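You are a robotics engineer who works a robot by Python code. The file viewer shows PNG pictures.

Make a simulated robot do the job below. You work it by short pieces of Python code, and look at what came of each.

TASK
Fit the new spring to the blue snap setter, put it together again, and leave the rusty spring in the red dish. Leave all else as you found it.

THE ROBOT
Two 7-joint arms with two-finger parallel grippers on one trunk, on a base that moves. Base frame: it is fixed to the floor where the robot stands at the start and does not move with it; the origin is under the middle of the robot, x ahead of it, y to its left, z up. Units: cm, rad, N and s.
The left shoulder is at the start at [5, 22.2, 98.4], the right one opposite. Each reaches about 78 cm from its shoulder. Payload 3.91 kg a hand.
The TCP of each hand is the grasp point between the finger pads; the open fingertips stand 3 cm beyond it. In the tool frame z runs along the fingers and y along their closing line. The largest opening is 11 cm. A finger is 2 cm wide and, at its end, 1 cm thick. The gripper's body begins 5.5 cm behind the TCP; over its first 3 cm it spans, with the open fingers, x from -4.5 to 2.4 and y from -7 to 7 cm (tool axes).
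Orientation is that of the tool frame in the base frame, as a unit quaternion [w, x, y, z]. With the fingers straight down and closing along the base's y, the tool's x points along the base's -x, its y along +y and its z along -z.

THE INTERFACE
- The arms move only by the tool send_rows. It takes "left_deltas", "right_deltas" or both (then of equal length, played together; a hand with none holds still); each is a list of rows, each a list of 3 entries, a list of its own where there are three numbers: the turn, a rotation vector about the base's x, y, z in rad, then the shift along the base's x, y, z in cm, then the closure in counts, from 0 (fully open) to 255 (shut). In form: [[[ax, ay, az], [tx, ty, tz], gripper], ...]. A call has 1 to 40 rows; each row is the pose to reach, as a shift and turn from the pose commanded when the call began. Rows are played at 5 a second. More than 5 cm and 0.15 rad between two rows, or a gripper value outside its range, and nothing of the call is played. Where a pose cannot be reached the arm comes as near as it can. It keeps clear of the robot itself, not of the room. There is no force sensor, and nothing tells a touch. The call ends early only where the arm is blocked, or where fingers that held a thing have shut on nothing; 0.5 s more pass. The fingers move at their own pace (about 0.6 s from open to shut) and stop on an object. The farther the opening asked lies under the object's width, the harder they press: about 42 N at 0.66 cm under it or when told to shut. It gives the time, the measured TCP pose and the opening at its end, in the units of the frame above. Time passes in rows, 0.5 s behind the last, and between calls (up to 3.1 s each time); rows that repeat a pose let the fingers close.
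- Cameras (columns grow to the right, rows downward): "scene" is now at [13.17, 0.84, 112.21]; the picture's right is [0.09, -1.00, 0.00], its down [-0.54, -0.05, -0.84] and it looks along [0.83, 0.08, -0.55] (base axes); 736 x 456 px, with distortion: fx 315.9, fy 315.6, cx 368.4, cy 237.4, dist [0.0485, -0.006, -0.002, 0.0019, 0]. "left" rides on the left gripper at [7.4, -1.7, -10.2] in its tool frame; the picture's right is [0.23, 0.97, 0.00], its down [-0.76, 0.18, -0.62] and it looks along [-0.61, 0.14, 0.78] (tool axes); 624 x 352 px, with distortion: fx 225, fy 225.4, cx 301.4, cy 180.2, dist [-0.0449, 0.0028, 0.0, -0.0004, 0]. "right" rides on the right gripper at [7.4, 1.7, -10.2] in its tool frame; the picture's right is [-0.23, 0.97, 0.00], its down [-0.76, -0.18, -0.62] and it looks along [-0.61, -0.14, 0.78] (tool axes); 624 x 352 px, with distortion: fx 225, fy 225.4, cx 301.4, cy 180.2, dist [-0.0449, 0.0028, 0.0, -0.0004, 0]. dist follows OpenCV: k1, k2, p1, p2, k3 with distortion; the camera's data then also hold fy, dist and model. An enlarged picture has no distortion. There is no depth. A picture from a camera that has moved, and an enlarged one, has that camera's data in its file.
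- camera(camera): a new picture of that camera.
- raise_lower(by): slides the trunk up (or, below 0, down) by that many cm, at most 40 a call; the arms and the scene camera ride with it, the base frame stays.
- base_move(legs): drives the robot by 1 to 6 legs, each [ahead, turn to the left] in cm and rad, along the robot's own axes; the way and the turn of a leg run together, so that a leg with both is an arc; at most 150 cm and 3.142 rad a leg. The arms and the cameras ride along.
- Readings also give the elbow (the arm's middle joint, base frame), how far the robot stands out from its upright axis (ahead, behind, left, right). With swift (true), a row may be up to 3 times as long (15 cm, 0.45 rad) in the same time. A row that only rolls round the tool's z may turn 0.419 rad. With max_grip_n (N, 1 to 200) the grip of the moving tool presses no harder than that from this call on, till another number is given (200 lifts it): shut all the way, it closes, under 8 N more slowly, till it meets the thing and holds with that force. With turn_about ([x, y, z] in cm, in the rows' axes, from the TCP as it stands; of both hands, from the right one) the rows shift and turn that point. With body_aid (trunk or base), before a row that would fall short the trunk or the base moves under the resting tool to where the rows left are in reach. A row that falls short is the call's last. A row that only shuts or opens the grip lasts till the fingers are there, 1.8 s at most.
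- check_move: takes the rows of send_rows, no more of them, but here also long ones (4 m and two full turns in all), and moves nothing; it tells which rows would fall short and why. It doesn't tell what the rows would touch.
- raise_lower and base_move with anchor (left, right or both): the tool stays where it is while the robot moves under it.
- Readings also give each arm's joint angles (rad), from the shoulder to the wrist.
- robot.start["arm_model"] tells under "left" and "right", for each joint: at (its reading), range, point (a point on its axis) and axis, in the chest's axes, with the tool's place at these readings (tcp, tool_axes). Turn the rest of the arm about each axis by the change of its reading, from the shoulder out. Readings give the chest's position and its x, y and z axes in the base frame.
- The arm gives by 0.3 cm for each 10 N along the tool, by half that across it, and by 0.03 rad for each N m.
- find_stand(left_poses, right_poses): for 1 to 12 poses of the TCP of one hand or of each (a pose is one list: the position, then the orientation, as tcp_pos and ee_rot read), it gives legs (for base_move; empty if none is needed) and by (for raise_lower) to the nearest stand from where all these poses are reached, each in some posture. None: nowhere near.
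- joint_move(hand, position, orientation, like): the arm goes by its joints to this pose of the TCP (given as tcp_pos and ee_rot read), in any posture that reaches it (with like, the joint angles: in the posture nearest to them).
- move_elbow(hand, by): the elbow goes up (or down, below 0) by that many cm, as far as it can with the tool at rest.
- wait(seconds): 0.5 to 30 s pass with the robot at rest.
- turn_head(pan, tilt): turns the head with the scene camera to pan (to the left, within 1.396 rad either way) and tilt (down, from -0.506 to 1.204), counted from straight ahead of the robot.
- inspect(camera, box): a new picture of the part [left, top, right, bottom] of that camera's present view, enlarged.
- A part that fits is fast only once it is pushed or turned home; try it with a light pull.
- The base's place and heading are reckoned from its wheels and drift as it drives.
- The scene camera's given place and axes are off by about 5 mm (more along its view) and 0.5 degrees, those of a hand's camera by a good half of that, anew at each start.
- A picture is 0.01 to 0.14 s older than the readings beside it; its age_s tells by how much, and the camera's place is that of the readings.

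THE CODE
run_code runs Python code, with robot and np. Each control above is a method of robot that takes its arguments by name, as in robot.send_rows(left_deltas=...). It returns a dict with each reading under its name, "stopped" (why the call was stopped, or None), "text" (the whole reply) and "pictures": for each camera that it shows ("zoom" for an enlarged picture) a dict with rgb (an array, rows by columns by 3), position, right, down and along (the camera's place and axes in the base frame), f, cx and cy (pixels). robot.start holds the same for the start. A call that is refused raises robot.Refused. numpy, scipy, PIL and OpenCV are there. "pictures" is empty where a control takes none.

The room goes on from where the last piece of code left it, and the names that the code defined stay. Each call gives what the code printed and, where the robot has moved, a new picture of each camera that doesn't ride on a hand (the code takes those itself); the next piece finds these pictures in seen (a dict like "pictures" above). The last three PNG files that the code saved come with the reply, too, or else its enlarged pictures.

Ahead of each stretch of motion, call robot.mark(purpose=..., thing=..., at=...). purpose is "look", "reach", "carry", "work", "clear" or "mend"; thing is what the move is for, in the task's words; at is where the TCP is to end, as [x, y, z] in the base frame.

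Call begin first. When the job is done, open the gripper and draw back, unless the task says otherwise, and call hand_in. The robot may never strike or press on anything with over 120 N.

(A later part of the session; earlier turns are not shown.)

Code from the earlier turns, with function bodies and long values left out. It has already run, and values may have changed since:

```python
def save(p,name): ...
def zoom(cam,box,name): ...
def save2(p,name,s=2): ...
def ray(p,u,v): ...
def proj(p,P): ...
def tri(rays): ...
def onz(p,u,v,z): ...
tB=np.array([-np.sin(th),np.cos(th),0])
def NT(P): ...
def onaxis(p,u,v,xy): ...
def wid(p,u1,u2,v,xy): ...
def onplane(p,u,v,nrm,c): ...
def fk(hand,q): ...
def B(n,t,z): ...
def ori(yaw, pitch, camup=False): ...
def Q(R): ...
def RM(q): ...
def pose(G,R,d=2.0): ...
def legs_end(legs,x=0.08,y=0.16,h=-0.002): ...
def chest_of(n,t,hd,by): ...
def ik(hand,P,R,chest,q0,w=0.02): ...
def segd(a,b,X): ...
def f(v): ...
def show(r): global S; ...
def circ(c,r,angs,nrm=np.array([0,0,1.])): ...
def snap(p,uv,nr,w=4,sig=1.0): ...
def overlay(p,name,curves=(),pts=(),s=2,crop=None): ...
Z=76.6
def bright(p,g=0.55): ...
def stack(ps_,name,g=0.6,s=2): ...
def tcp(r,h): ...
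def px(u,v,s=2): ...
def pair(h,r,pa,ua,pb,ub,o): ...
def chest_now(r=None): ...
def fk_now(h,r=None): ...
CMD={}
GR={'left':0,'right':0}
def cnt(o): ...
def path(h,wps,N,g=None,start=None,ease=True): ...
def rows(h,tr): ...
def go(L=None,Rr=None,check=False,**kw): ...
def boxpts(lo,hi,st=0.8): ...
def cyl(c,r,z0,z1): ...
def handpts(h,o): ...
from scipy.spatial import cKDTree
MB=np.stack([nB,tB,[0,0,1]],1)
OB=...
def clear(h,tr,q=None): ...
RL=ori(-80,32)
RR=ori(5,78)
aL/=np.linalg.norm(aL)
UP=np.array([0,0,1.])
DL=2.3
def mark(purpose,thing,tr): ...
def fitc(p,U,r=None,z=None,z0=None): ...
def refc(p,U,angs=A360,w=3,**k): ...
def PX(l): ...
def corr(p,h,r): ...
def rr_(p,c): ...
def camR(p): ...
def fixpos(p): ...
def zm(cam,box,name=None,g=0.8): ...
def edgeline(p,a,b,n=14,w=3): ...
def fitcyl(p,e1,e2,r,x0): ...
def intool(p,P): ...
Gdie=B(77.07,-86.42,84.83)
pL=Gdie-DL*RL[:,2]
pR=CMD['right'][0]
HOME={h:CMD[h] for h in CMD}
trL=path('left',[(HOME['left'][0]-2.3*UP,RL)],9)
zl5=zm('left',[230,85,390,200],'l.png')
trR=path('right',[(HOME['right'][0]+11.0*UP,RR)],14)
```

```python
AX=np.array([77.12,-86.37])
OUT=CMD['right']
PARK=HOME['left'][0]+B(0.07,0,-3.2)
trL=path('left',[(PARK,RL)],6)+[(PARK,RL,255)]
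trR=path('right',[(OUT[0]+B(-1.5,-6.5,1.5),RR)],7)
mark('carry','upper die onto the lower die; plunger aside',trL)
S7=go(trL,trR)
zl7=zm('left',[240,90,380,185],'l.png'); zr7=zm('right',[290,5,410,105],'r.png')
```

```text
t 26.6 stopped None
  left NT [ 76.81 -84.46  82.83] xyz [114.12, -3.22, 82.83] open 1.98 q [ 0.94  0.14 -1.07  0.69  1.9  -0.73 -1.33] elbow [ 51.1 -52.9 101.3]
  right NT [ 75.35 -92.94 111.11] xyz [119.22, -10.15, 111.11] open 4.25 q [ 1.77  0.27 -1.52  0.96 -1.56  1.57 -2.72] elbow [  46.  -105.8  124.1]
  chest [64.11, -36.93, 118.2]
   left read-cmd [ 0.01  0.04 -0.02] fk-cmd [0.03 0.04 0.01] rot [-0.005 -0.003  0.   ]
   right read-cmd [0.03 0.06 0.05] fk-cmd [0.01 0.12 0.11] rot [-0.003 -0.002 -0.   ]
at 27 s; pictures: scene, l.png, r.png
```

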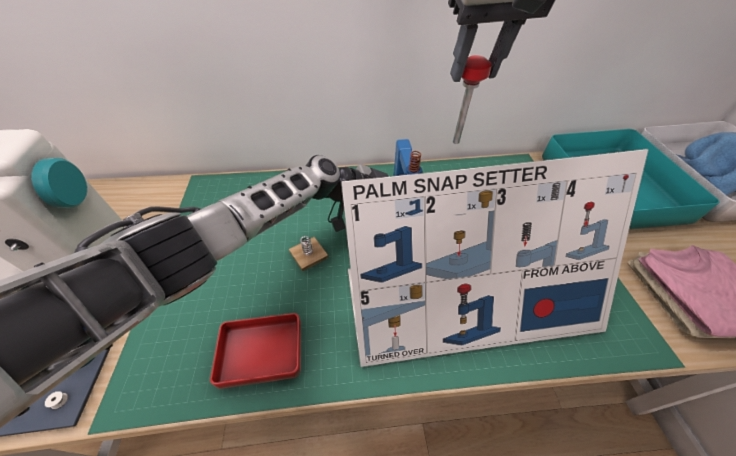

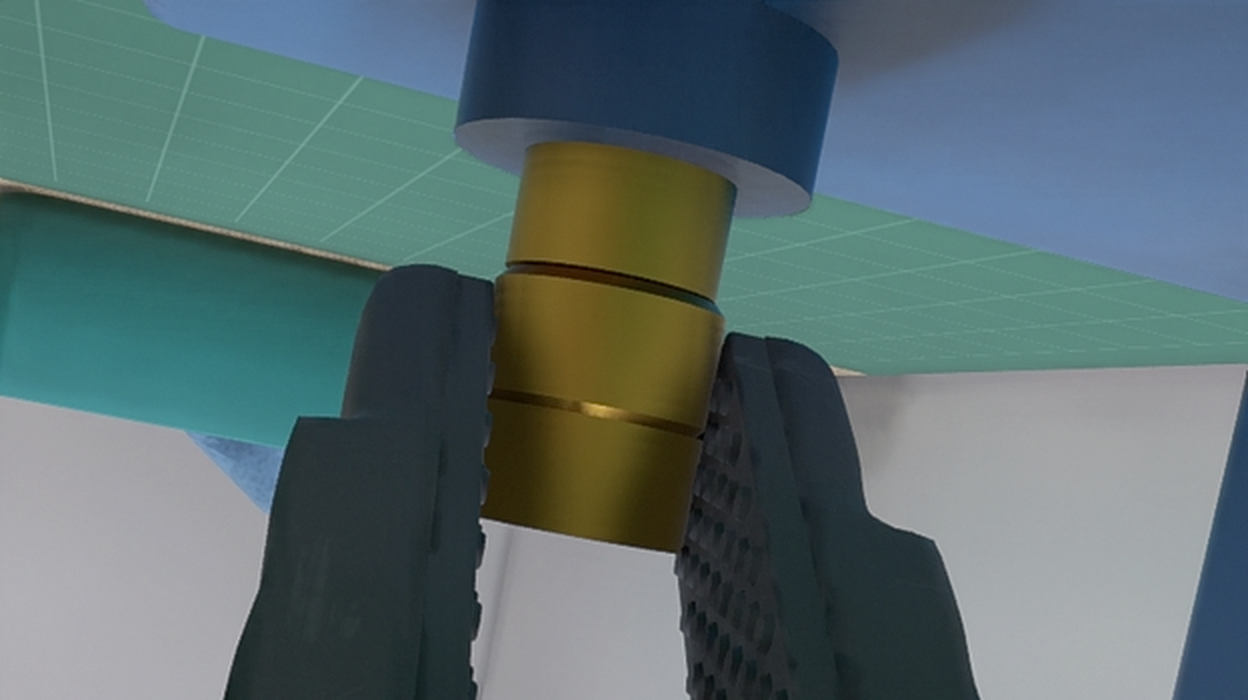

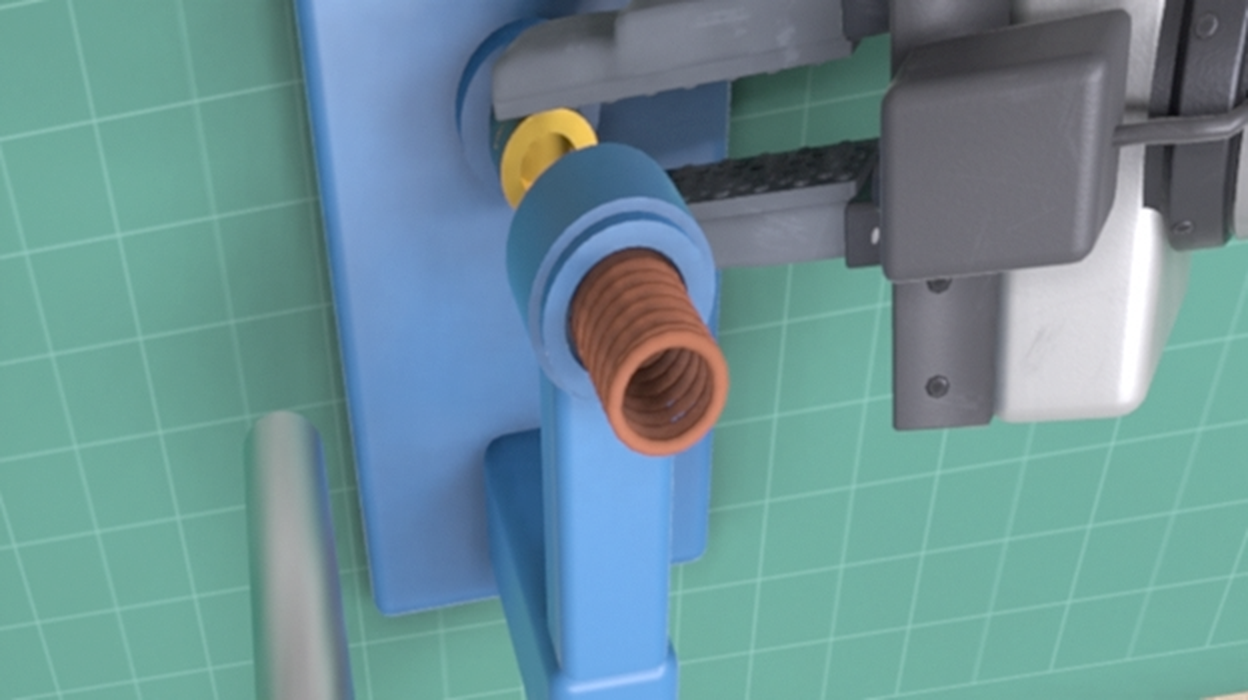

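```python
OB['frame']=np.vstack([boxpts([72.9,-92,Z],[90.,-81.5,Z+1.6],.5),boxpts([84.3,-87.4,Z],[87.8,-84.3,Z+13.9],.5),boxpts([78.,-87.4,Z+11.1],[85.,-85.0,Z+13.7],.4),cyl(AX,1.7,Z+10.75,Z+14.4),cyl(AX,1.55,Z+1.6,Z+2.6),cyl(AX,.93,Z+2.6,Z+3.66)])
OB['knob']=np.vstack([cyl(AX+[-1.5,-6.5],.6,97,107),cyl(AX+[-1.5,-6.5],3.3,107,112)])
OB['die']=cyl(AX,1.03,Z+3.66,Z+5.9)
TR={k:cKDTree(v@MB.T) for k,v in OB.items()}
Gspr=B(77.12,-86.40,92.95); SEAT=Gspr-DL*RL[:,2]
PARK=PARK-0.03*UP
rel=[(PARK,RL,g) for g in (cnt(1.7),cnt(2.3),cnt(3.2),cnt(4.0))]
g0=GR['left'];GR['left']=cnt(4.0)
trL=path('left',[(PARK-2.2*aL+2.2*UP,RL),(PARK-4.3*aL+5.2*UP,RL),(SEAT-4.3*aL-1.3*UP,RL),(SEAT-2.4*aL+0*UP,RL),(SEAT,RL)],12,start=(PARK,RL));GR['left']=g0
clear('left',trL)
```

```text
left {'card': (6.2, 'fore', 11), 'frame': (0.8, 'fing', 10), 'knob': (5.7, 'fing', 11), 'newspring': (2.5, 'cam', 3), 'block': (3.1, 'cam', 0), 'die': (1.0, 'fing', 0), 'mat': (3.7, 'cam', 0)} reach 56.1 err 0.0 q [ 1.1   0.31 -1.17  1.07  1.77 -0.75 -0.87]
at 27 s; pictures: none, as the robot has not moved
```

```python
mark('reach','rusty spring',trL)
S8=go(rel+trL)
zl8=zm('left',[230,85,390,200],'l.png'); zr8=zm('right',[290,5,410,105],'r.png');zs8=zm('scene',[385,122,450,185],'s.png')
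```

```text
t 30.7 stopped None
  left NT [ 76.73 -84.32  94.  ] xyz [113.96, -3.18, 94.0] open 3.97 q [ 1.12  0.33 -1.22  1.08  1.82 -0.72 -0.88] elbow [ 53.8 -47.8 106.4]
  right NT [ 75.35 -92.91 111.11] xyz [119.2, -10.13, 111.11] open 4.25 q [ 1.77  0.27 -1.52  0.96 -1.56  1.57 -2.72] elbow [  46.  -105.8  124.1]
  chest [64.11, -36.93, 118.22]
   left read-cmd [-0.05  0.16 -0.17] fk-cmd [0.04 0.08 0.  ] rot [-0.005 -0.003  0.   ]
   right read-cmd [0.03 0.09 0.05] fk-cmd [0.06 0.11 0.14] rot [-0.003 -0.002 -0.   ]
at 31 s; pictures: scene, l.png, r.png, s.png
```

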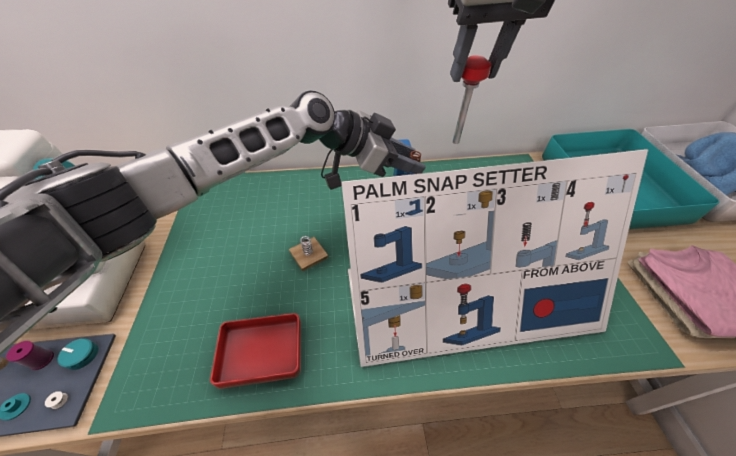

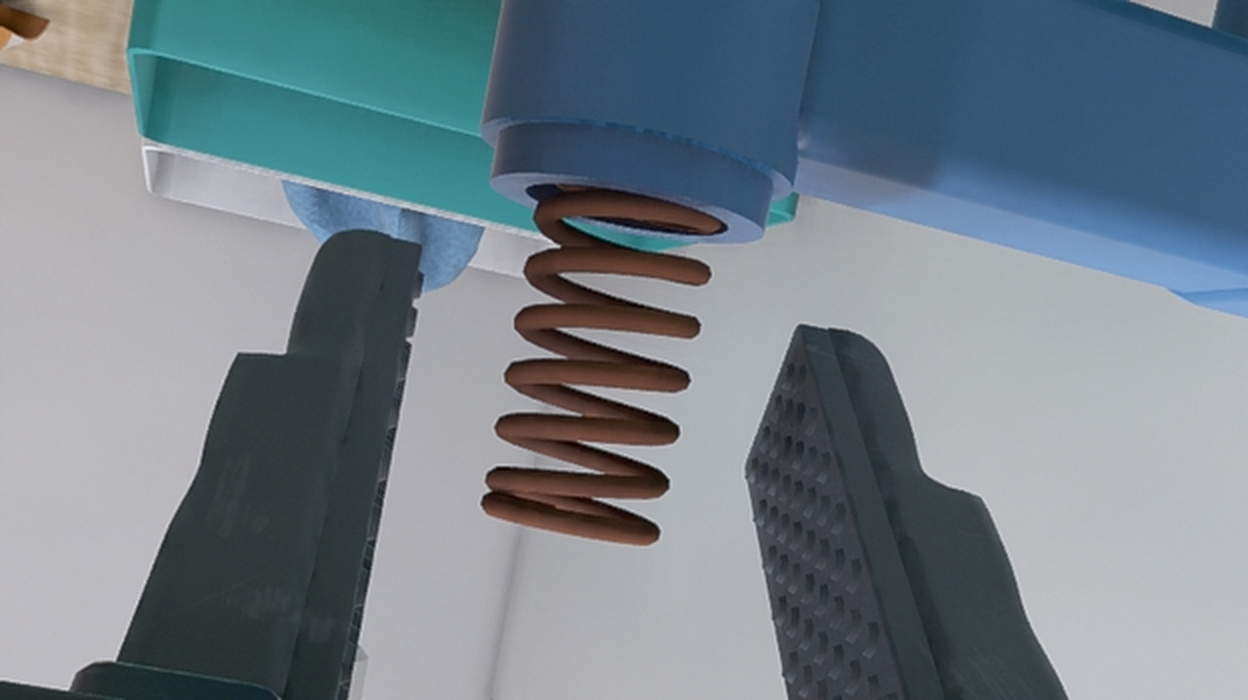

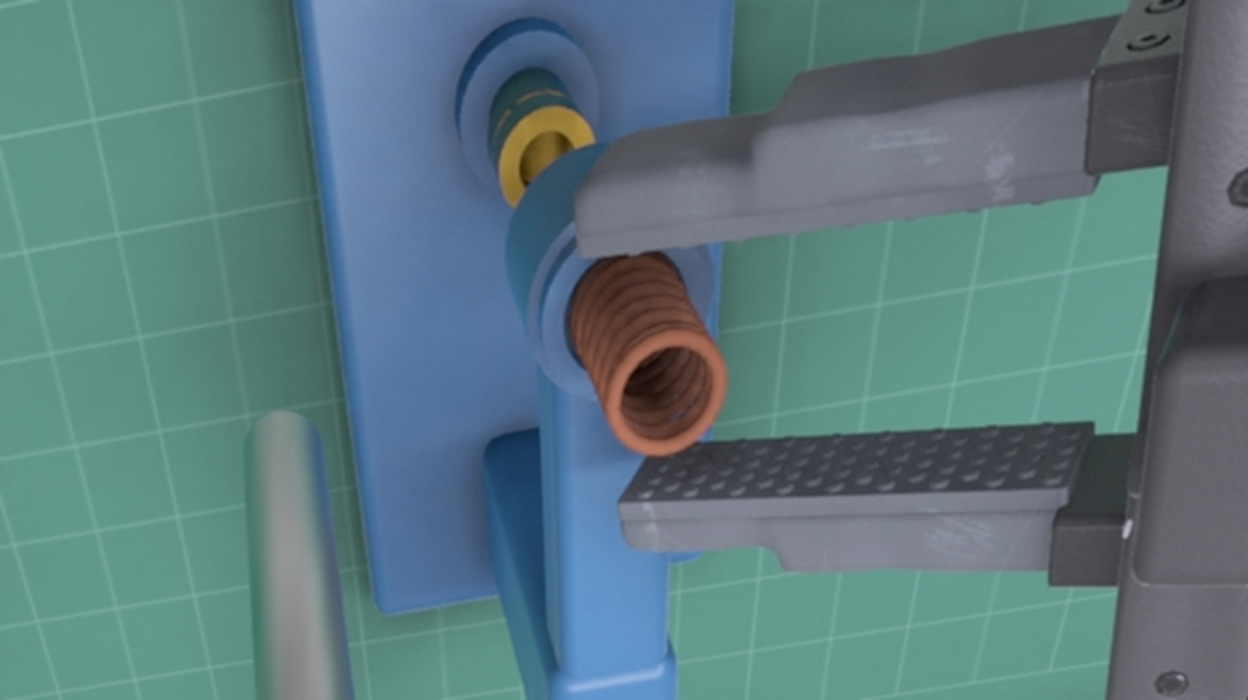

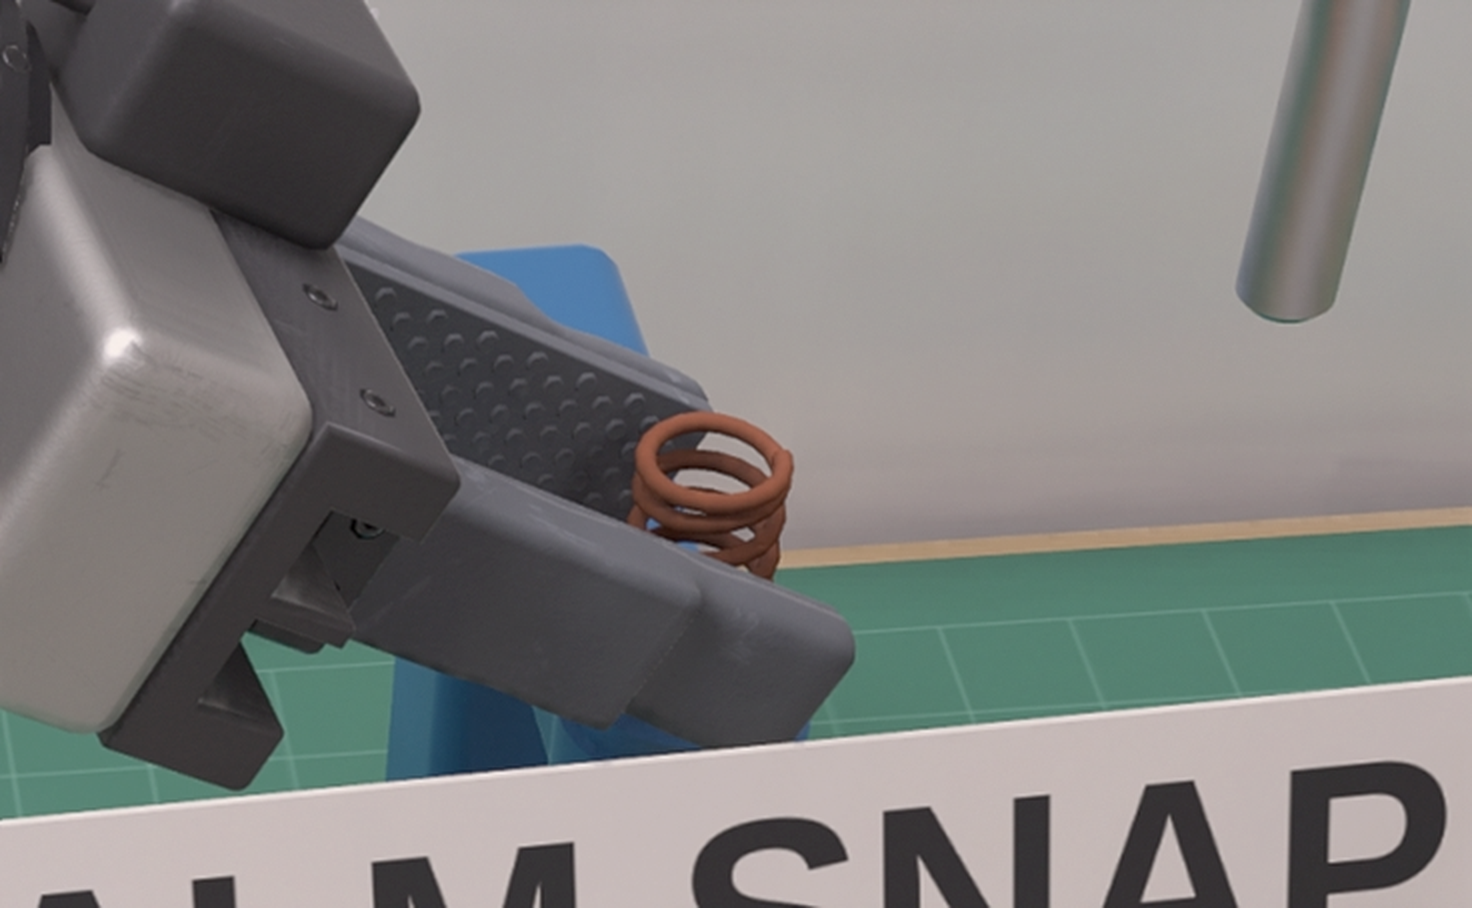

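```python
def spr(p,Lp,Rp,r=0.99):
    c,e=fitcyl(p,np.array(PX(Lp)),np.array(PX(Rp)),r,p['pt']); return c,e
c,e=spr(zl8,[(534,212),(524,267),(514,321),(504,375),(495,427),(486,479),(481,501)],[(712,276),(701,330),(691,383),(680,435),(670,486),(660,537)])
c[2]=onaxis(zl8,*px(569,530),c[:2])[2];print('spring top',NT(c),e,intool(zl8,c))
for k,(a,b) in {'seat top':((490,181),(765,233)),'head top':((481,131),(795,190))}.items():
    A_=onaxis(zl8,*px(*a),Gspr[:2]);B_=onaxis(zl8,*px(*b),Gspr[:2]);print(k,NT((A_+B_)/2),np.linalg.norm(A_-B_))
def plan_dish(yaw):
    Rd=ori(yaw,32);Gd=B(50.1,-57.3,Z+3.6); pd_=Gd-DL*Rd[:,2];Rm=ori((yaw-80)/2,32)
    tr=path('left',[(SEAT+1.6*UP,RL),(SEAT+2.6*UP-4*aL,RL),(B(72,-68,93)-DL*RL[:,2],RL),(B(58,-60,89)-DL*Rm[:,2],Rm),(pd_+4*UP,Rd),(pd_,Rd)],24)
    return [(p,R,cnt(1.6)) for p,R,g in tr]
for yaw in (-80,-60,-40,-20):
    tr=plan_dish(yaw);print(yaw);clear('left',tr[3:]);go(tr,check=True)
    q=np.array(S['left_joint angles'])
    for i,(p,R,g) in enumerate(tr):
        q,e,pts=ik('left',p,R,chest_now(),q)
        if i in (12,15,18,23): print('   ',q.round(2),NT(pts[3]).round(0))
zd=zm('scene',[195,300,315,400],'a.png')
```

```text
spring top [ 77.117 -86.39   94.412] 0.005680595405843738 [-1.228 -0.003  1.522]
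seat top [ 77.043 -86.269  90.947] 2.941412651478403
head top [ 77.044 -86.223  90.468] 3.3358770519506202
-80
left {'card': (6.4, 'body', 2), 'frame': (3.6, 'fing', 0), 'knob': (7.7, 'fing', 0), 'dish': (0.2, 'fing', 20), 'machine': (2.3, 'fore', 8), 'mat': (1.9, 'cam', 20)} reach 50.3 err 0.0 q [ 0.16  1.38 -1.09  1.98  2.72 -0.36 -2.09]
every row is in reach
    [ 0.76  1.12 -1.07  1.79  2.06 -0.68 -1.09] [ 42. -27. 108.]
    [ 0.53  1.35 -1.06  2.01  2.23 -0.51 -1.33] [ 37. -23. 112.]
    [ 0.26  1.51 -1.07  2.13  2.62 -0.36 -1.85] [ 34. -22. 115.]
    [ 0.16  1.38 -1.09  1.98  2.72 -0.36 -2.09] [ 34. -23. 111.]
-60
left {'card': (6.4, 'body', 2), 'frame': (3.7, 'fing', 0), 'knob': (7.7, 'fing', 0), 'dish': (0.1, 'fing', 20), 'machine': (2.3, 'fore', 7), 'mat': (1.9, 'cam', 20)} reach 50.3 err 0.0 q [-0.25  1.37 -0.82  2.14  1.36  0.14 -0.66]
every row is in reach
    [ 0.75  1.15 -1.09  1.84  2.02 -0.61 -1.03] [ 41. -27. 109.]
    [ 0.54  1.41 -1.14  2.12  2.08 -0.28 -1.1 ] [ 36. -23. 113.]
    [-0.27  1.54 -0.69  2.29  1.6   0.11 -0.75] [ 33. -22. 116.]
    [-0.25  1.37 -0.82  2.14  1.36  0.14 -0.66] [ 31. -22. 111.]
-40
left {'card': (6.4, 'body', 2), 'frame': (3.7, 'fing', 0), 'knob': (7.7, 'fing', 0), 'dish': (0.1, 'fing', 20), 'machine': (2.3, 'fore', 7), 'mat': (1.9, 'cam', 20)} reach 50.3 err 0.0 q [-0.83  0.75 -0.12  2.25  0.29 -0.25  0.12]
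every row is in reach
    [ 0.76  1.17 -1.12  1.88  1.97 -0.54 -0.94] [ 41. -26. 109.]
    [ 0.35  1.42 -1.01  2.22  1.11 -0.16 -0.09] [ 35. -23. 113.]
    [-0.86  0.91  0.    2.42  0.39 -0.36  0.19] [ 19. -25. 105.]
    [-0.83  0.75 -0.12  2.25  0.29 -0.25  0.12] [ 16. -28. 102.]
-20
left {'card': (6.4, 'body', 1), 'frame': (4.0, 'fing', 0), 'dish': (0.2, 'fing', 20), 'machine': (2.4, 'fore', 6), 'mat': (1.9, 'cam', 20)} reach 50.0 err 0.0 q [-0.86  0.37 -0.15  2.3  -0.29 -0.42  0.48]
every row is in reach
    [ 0.7   1.29 -1.2   2.07  1.59 -0.3  -0.51] [ 39. -24. 111.]
    [-0.53  1.08 -0.18  2.4   0.33 -0.47  0.47] [ 26. -24. 105.]
    [-0.86  0.53 -0.12  2.5  -0.16 -0.59  0.48] [ 12. -33. 100.]
    [-0.86  0.37 -0.15  2.3  -0.29 -0.42  0.48] [  9. -37.  99.]
at 31 s; pictures: scene, a.png
```

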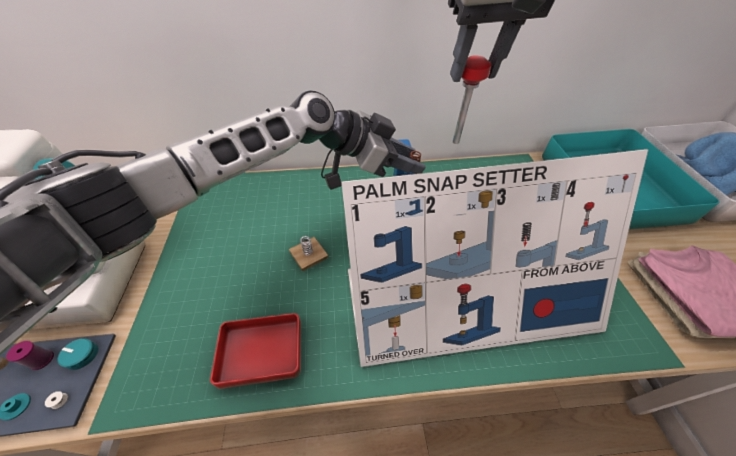

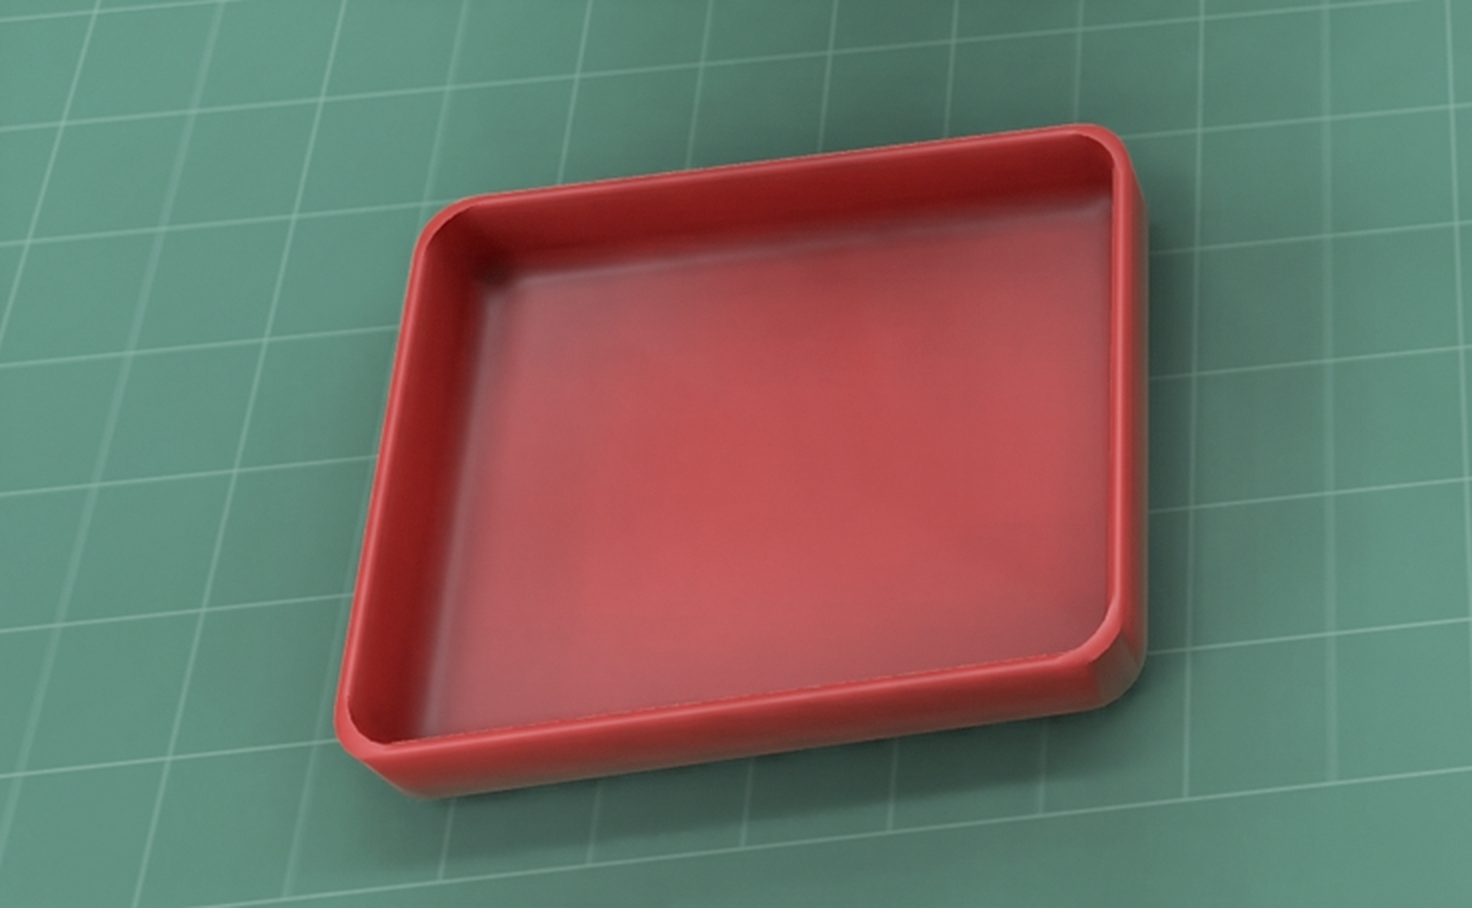

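```python
GS=cnt(1.55)
trL=[(SEAT,RL,g) for g in (cnt(3.0),cnt(2.2),GS)]
mark('reach','rusty spring',trL)
S9=go(trL)
zl9=zm('left',[230,85,390,200],'l.png'); zr9=zm('right',[290,5,410,105],'r.png');zs9=zm('scene',[385,122,450,185])
def plan_dish(yaw):
    Rd=ori(yaw,32);Gd=B(50.8,-58.5,Z+3.7); pd_=Gd-DL*Rd[:,2];Rm=ori((yaw-80)/2,32)
    return path('left',[(SEAT+2.3*UP-4*aL,RL),(B(71,-70,92)-DL*RL[:,2],RL),(B(58,-63.5,87)-DL*Rm[:,2],Rm),(pd_+3*UP,Rd),(pd_,Rd)],18,start=(SEAT+1.5*UP,RL))
for yaw in (-80,-90,-100):
    tr=plan_dish(yaw);print(yaw);clear('left',tr);go(tr,check=True)
    q=np.array(S['left_joint angles'])
    for i,(p,R,g) in enumerate(tr):
        q,e,pts=ik('left',p,R,chest_now(),q)
        if i in (8,11,14,17): print('   ',q.round(2),NT(pts[3]).round(0))
```

```text
t 31.6 stopped None
  left NT [ 76.76 -84.32  93.98] xyz [113.98, -3.16, 93.98] open 1.95 q [ 1.12  0.32 -1.22  1.07  1.82 -0.72 -0.89] elbow [ 53.8 -47.8 106.4]
  right NT [ 75.35 -92.93 111.11] xyz [119.21, -10.14, 111.11] open 4.25 q [ 1.77  0.27 -1.52  0.96 -1.56  1.57 -2.72] elbow [  46.  -105.8  124.1]
  chest [64.11, -36.94, 118.22]
   left read-cmd [-0.02  0.16 -0.19] fk-cmd [ 0.04  0.06 -0.01] rot [-0.005 -0.003  0.   ]
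   right read-cmd [0.03 0.08 0.05] fk-cmd [0.05 0.11 0.14] rot [-0.003 -0.002 -0.   ]
-80
left {'card': (5.4, 'body', 5), 'frame': (2.5, 'fing', 0), 'knob': (5.7, 'fing', 0), 'newspring': (6.8, 'fing', 9), 'dish': (0.3, 'fing', 17), 'machine': (3.2, 'fore', 7), 'mat': (2.0, 'cam', 17)} reach 51.5 err 0.0 q [ 0.11  1.33 -1.    1.98  2.54 -0.36 -1.91]
every row is in reach
    [ 0.82  1.   -1.13  1.74  1.96 -0.65 -1.  ] [ 44. -29. 107.]
    [ 0.56  1.24 -1.13  2.    2.05 -0.44 -1.18] [ 38. -25. 109.]
    [ 0.17  1.43 -1.    2.1   2.51 -0.34 -1.79] [ 34. -22. 113.]
    [ 0.11  1.33 -1.    1.98  2.54 -0.36 -1.91] [ 34. -23. 110.]
-90
left {'card': (5.4, 'body', 5), 'frame': (2.5, 'fing', 0), 'knob': (5.6, 'fing', 0), 'newspring': (6.9, 'fing', 9), 'dish': (0.2, 'fing', 17), 'machine': (3.2, 'fore', 7), 'mat': (2.0, 'cam', 17)} reach 51.6 err 0.0 q [ 0.25  1.3  -1.06  1.9   2.42 -0.57 -1.85]
every row is in reach
    [ 0.82  1.   -1.12  1.72  1.97 -0.67 -1.02] [ 44. -30. 107.]
    [ 0.57  1.21 -1.1   1.95  2.11 -0.56 -1.28] [ 39. -25. 108.]
    [ 0.3   1.38 -1.05  2.01  2.41 -0.56 -1.75] [ 35. -23. 112.]
    [ 0.25  1.3  -1.06  1.9   2.42 -0.57 -1.85] [ 35. -24. 109.]
-100
left {'card': (5.4, 'body', 5), 'frame': (2.5, 'fing', 0), 'knob': (5.6, 'fing', 0), 'newspring': (6.9, 'fing', 9), 'dish': (0.3, 'fing', 17), 'machine': (3.2, 'fore', 7), 'mat': (2.0, 'cam', 17)} reach 51.6 err 0.0 q [ 0.35  1.24 -1.08  1.81  2.33 -0.78 -1.84]
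every row is in reach
    [ 0.82  0.99 -1.12  1.71  1.98 -0.69 -1.04] [ 44. -30. 107.]
    [ 0.59  1.18 -1.08  1.89  2.15 -0.67 -1.35] [ 39. -26. 108.]
    [ 0.39  1.31 -1.06  1.91  2.33 -0.77 -1.74] [ 36. -24. 110.]
    [ 0.35  1.24 -1.08  1.81  2.33 -0.78 -1.84] [ 36. -25. 108.]
at 32 s; pictures: scene, l.png, r.png
```

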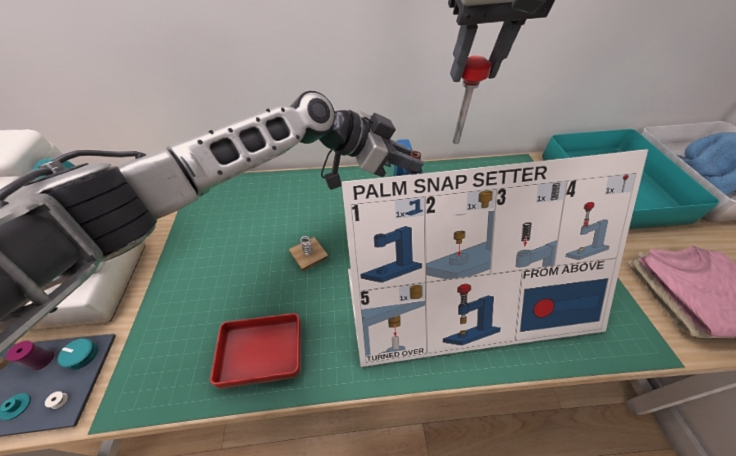

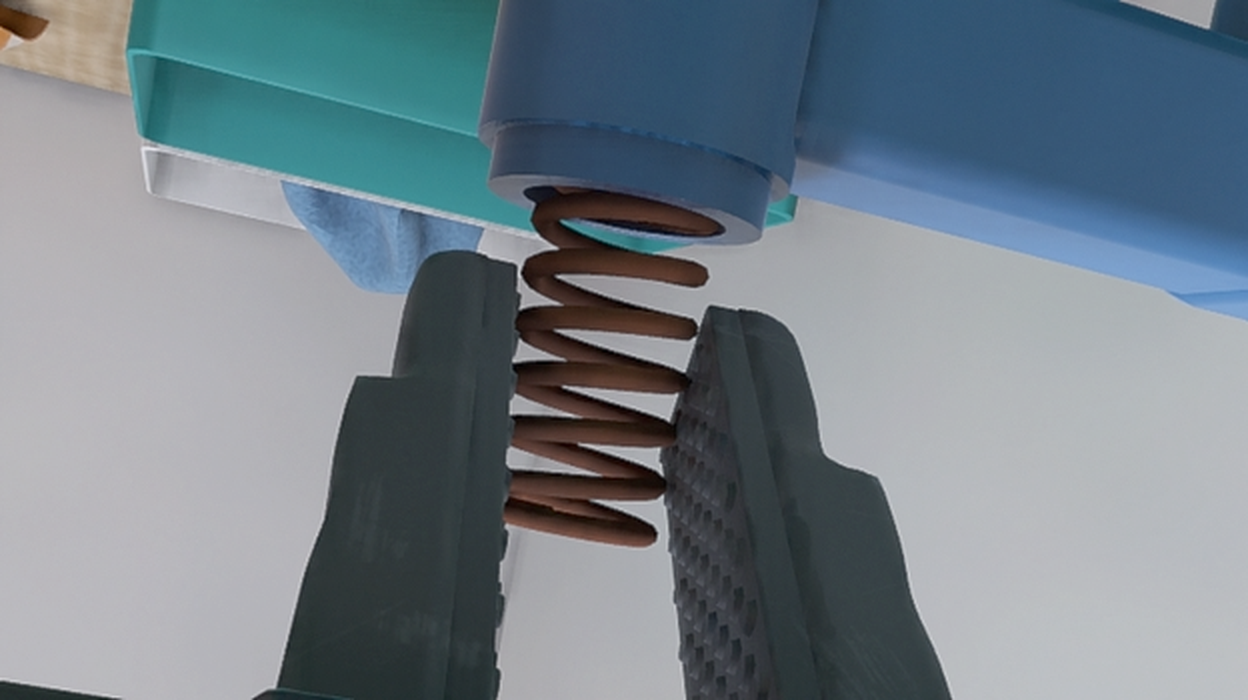

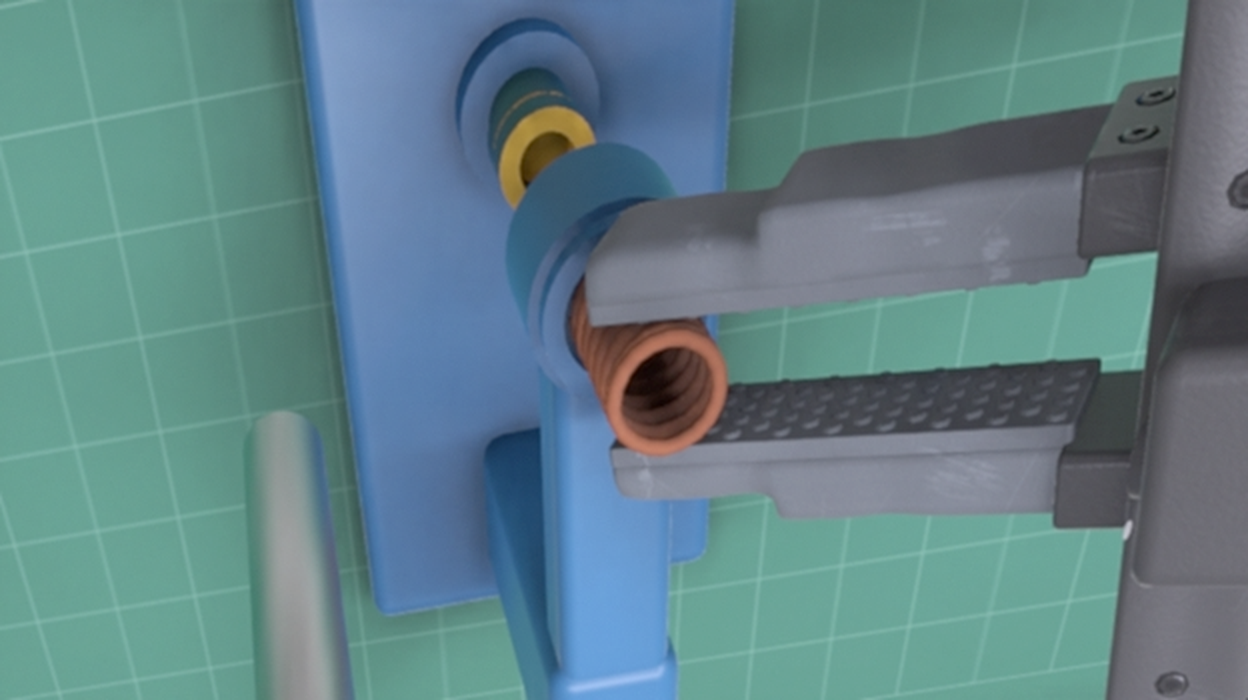

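```python
Rd=ori(-95,32);Gd=B(50.4,-58.0,Z+3.7); pd_=Gd-DL*Rd[:,2];Rm=ori(-89,32)
lift=[(SEAT+z*UP,RL,GS) for z in (0.2,0.6,1.1,1.6)]
tr=path('left',[(SEAT+2.3*UP-4*aL,RL),(B(71,-70,92)-DL*RL[:,2],RL),(B(58,-63.5,87)-DL*Rm[:,2],Rm),(pd_+3*UP,Rd),(pd_,Rd)],20,start=(SEAT+1.6*UP,RL))
clear('left',tr)
mark('carry','rusty spring to the red dish',tr)
S10=go(lift+tr)
zl10=zm('left',[200,60,420,200],'l.png');zs10=zm('scene',[195,300,315,400],'s.png'); zr10=zm('right',[315,25,385,75],'r.png');zs10b=zm('scene',[385,122,450,185])
```

```text
left {'card': (5.4, 'body', 6), 'frame': (2.5, 'fing', 0), 'knob': (5.5, 'fing', 0), 'newspring': (6.9, 'fing', 10), 'dish': (0.2, 'fing', 19), 'machine': (3.2, 'fore', 8), 'mat': (2.0, 'cam', 19)} reach 51.6 err 0.0 q [ 0.29  1.29 -1.07  1.86  2.4  -0.67 -1.87]
t 36.8 stopped None
  left NT [ 50.45 -56.15  81.3 ] xyz [75.44, -2.58, 81.3] open 1.92 q [ 0.25  1.28 -1.03  1.85  2.4  -0.68 -1.87] elbow [ 35.2 -23.8 108.7]
  right NT [ 75.35 -92.93 111.11] xyz [119.21, -10.14, 111.11] open 4.25 q [ 1.77  0.27 -1.52  0.96 -1.57  1.57 -2.72] elbow [  46.  -105.8  124.1]
  chest [64.11, -36.94, 118.27]
   left read-cmd [-0.12 -0.09 -0.22] fk-cmd [-0.02 -0.04 -0.06] rot [-0.004 -0.003  0.006]
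   right read-cmd [0.03 0.08 0.05] fk-cmd [0.04 0.1  0.08] rot [-0.003 -0.002 -0.   ]
at 37 s; pictures: scene, l.png, s.png, r.png
```

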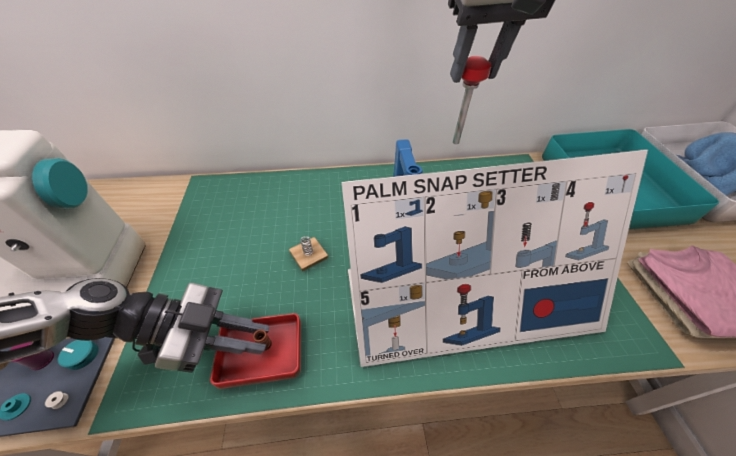

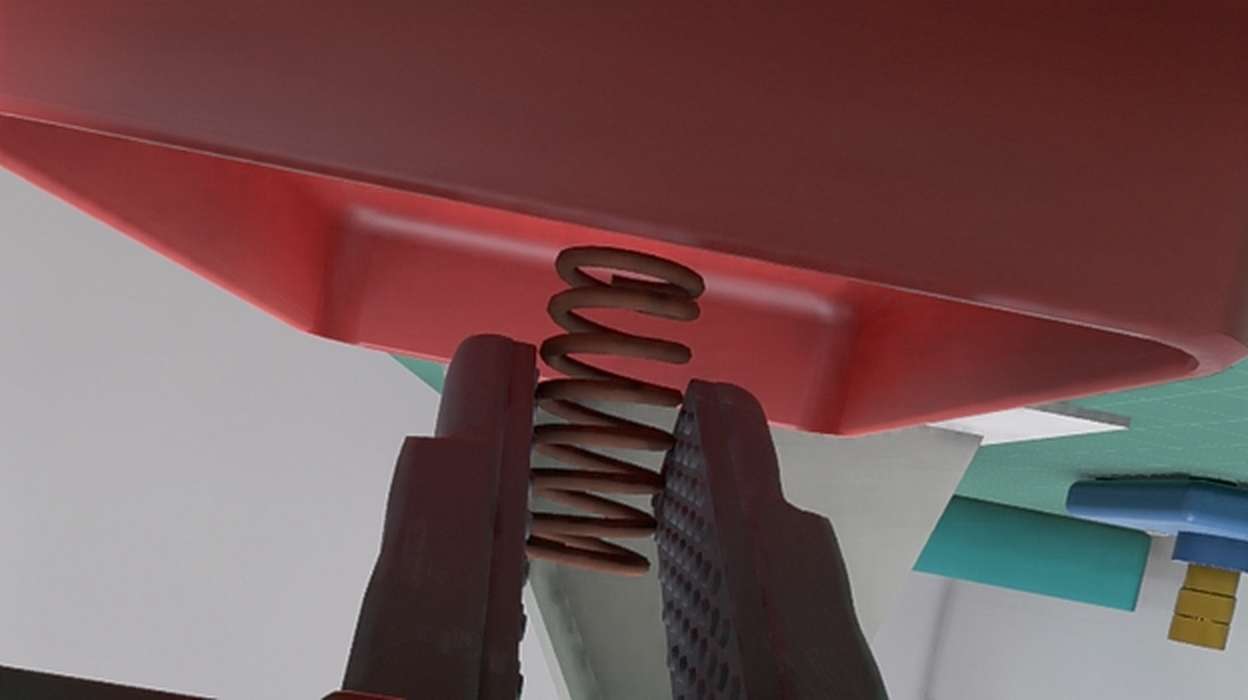

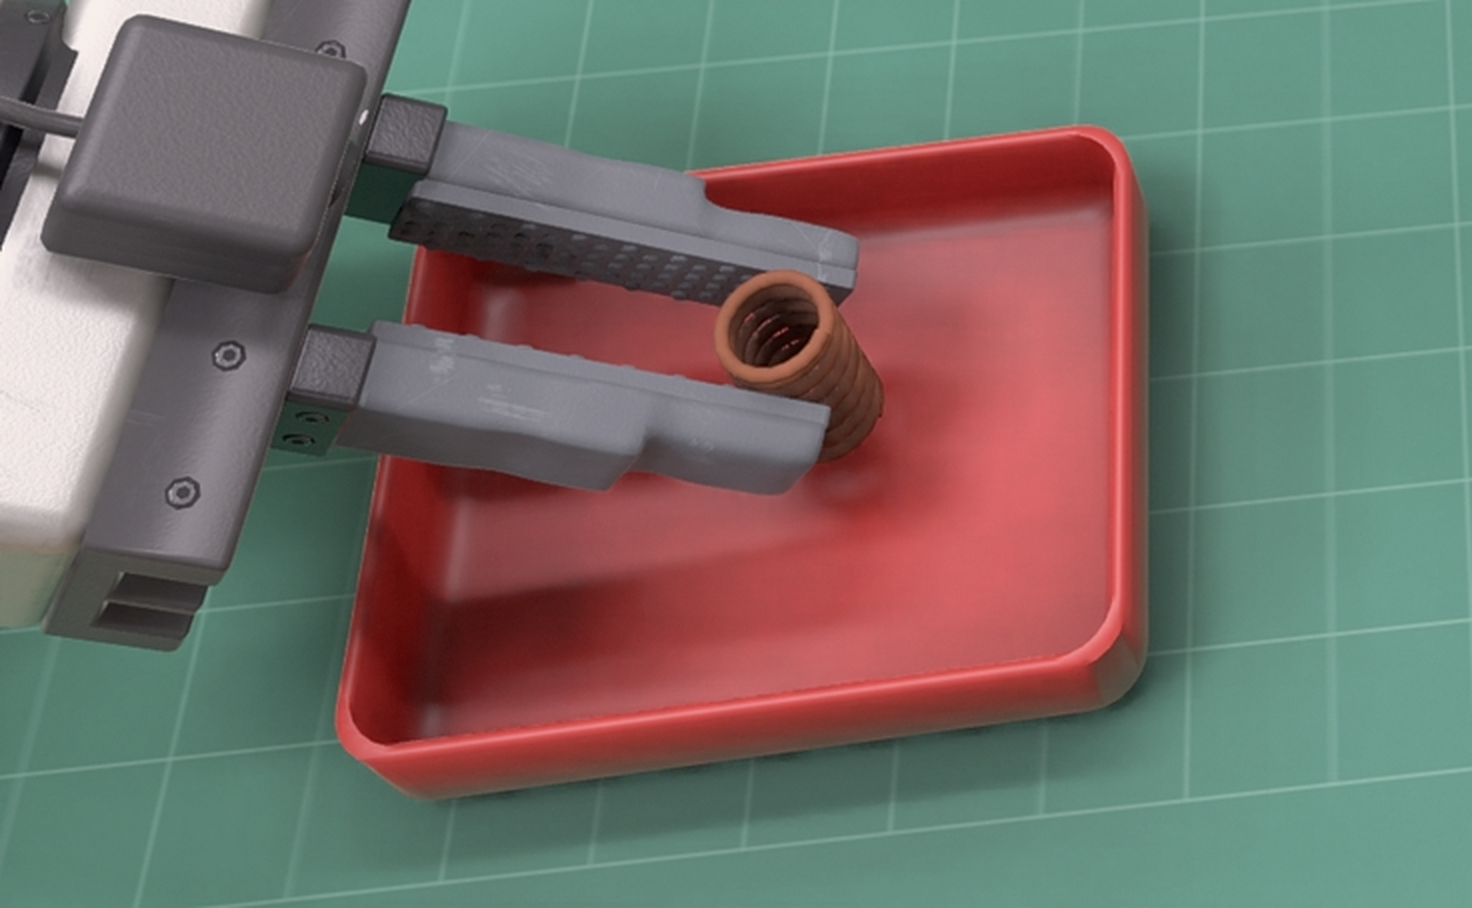

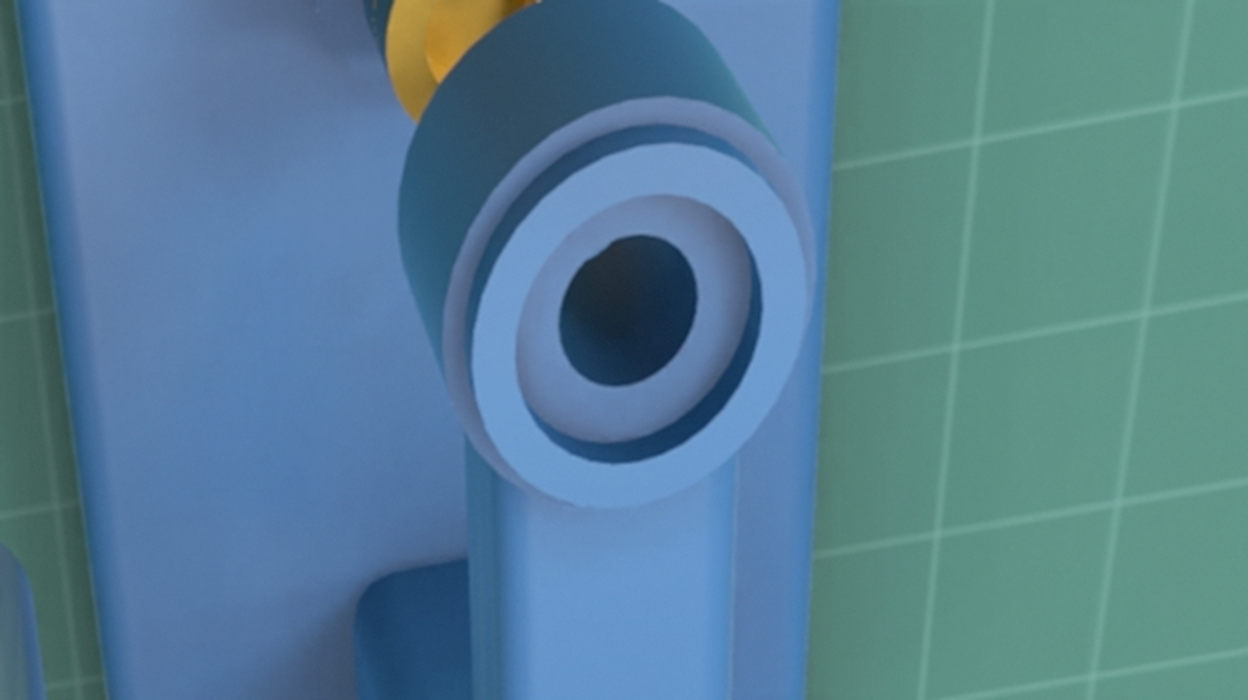

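```python
for k,(a,b) in {'spr bot':((557,254),(706,279)),'spr top':((510,552),(648,576))}.items():
    A_=onaxis(zl10,*px(*a),Gd[:2]);B_=onaxis(zl10,*px(*b),Gd[:2]);print(k,NT((A_+B_)/2),np.linalg.norm(A_-B_))
print('cam',NT(zl10['position']))
st=refc(zs10,PX([(714,330),(778,269),(834,320),(770,381)]),z=81.65,w=1.5);print('scene spring top',NT(st[0]),st[1])
for uv in [(377,450),(1131,400)]: print('rim',NT(onz(zs10,*px(*uv),78.9)))
print('far rim',NT(onplane(zl10,*px(790,430),tB,-64.0)),'near rim',NT(onplane(zl10,*px(630,231),tB,-51.0)))
print('setter foot',NT(onplane(zl10,*px(1190,479),tB,-81.7)),'card foot',NT(onplane(zl10,*px(1128,424),tB,-72.5)))
pl10=robot.camera(camera='left')['pictures']['left'];pl10.update(cam='left',S=S,CMD=dict(CMD));fixpos(pl10);stack([pl10],'l.png',.7)
zn=zm('scene',[280,228,340,275],'s.png')
pr10=robot.camera(camera='right')['pictures']['right'];save2(pr10,'r.png')
```

```text
spr bot [ 50.363 -57.936  77.867] 1.958062642962336
spr top [ 50.433 -57.939  81.789] 1.8689569637029622
cam [ 49.656 -43.3    80.739]
scene spring top [ 50.717 -58.125  81.65 ] 0.9790363586106019
rim [ 50.222 -50.639  78.9  ]
rim [ 49.955 -63.754  78.9  ]
far rim [ 54.16  -64.     79.008] near rim [ 49.971 -51.     79.   ]
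setter foot [ 72.406 -81.7    76.45 ] card foot [ 64.918 -72.5    76.385]
at 37 s; pictures: l.png, s.png, r.png
```

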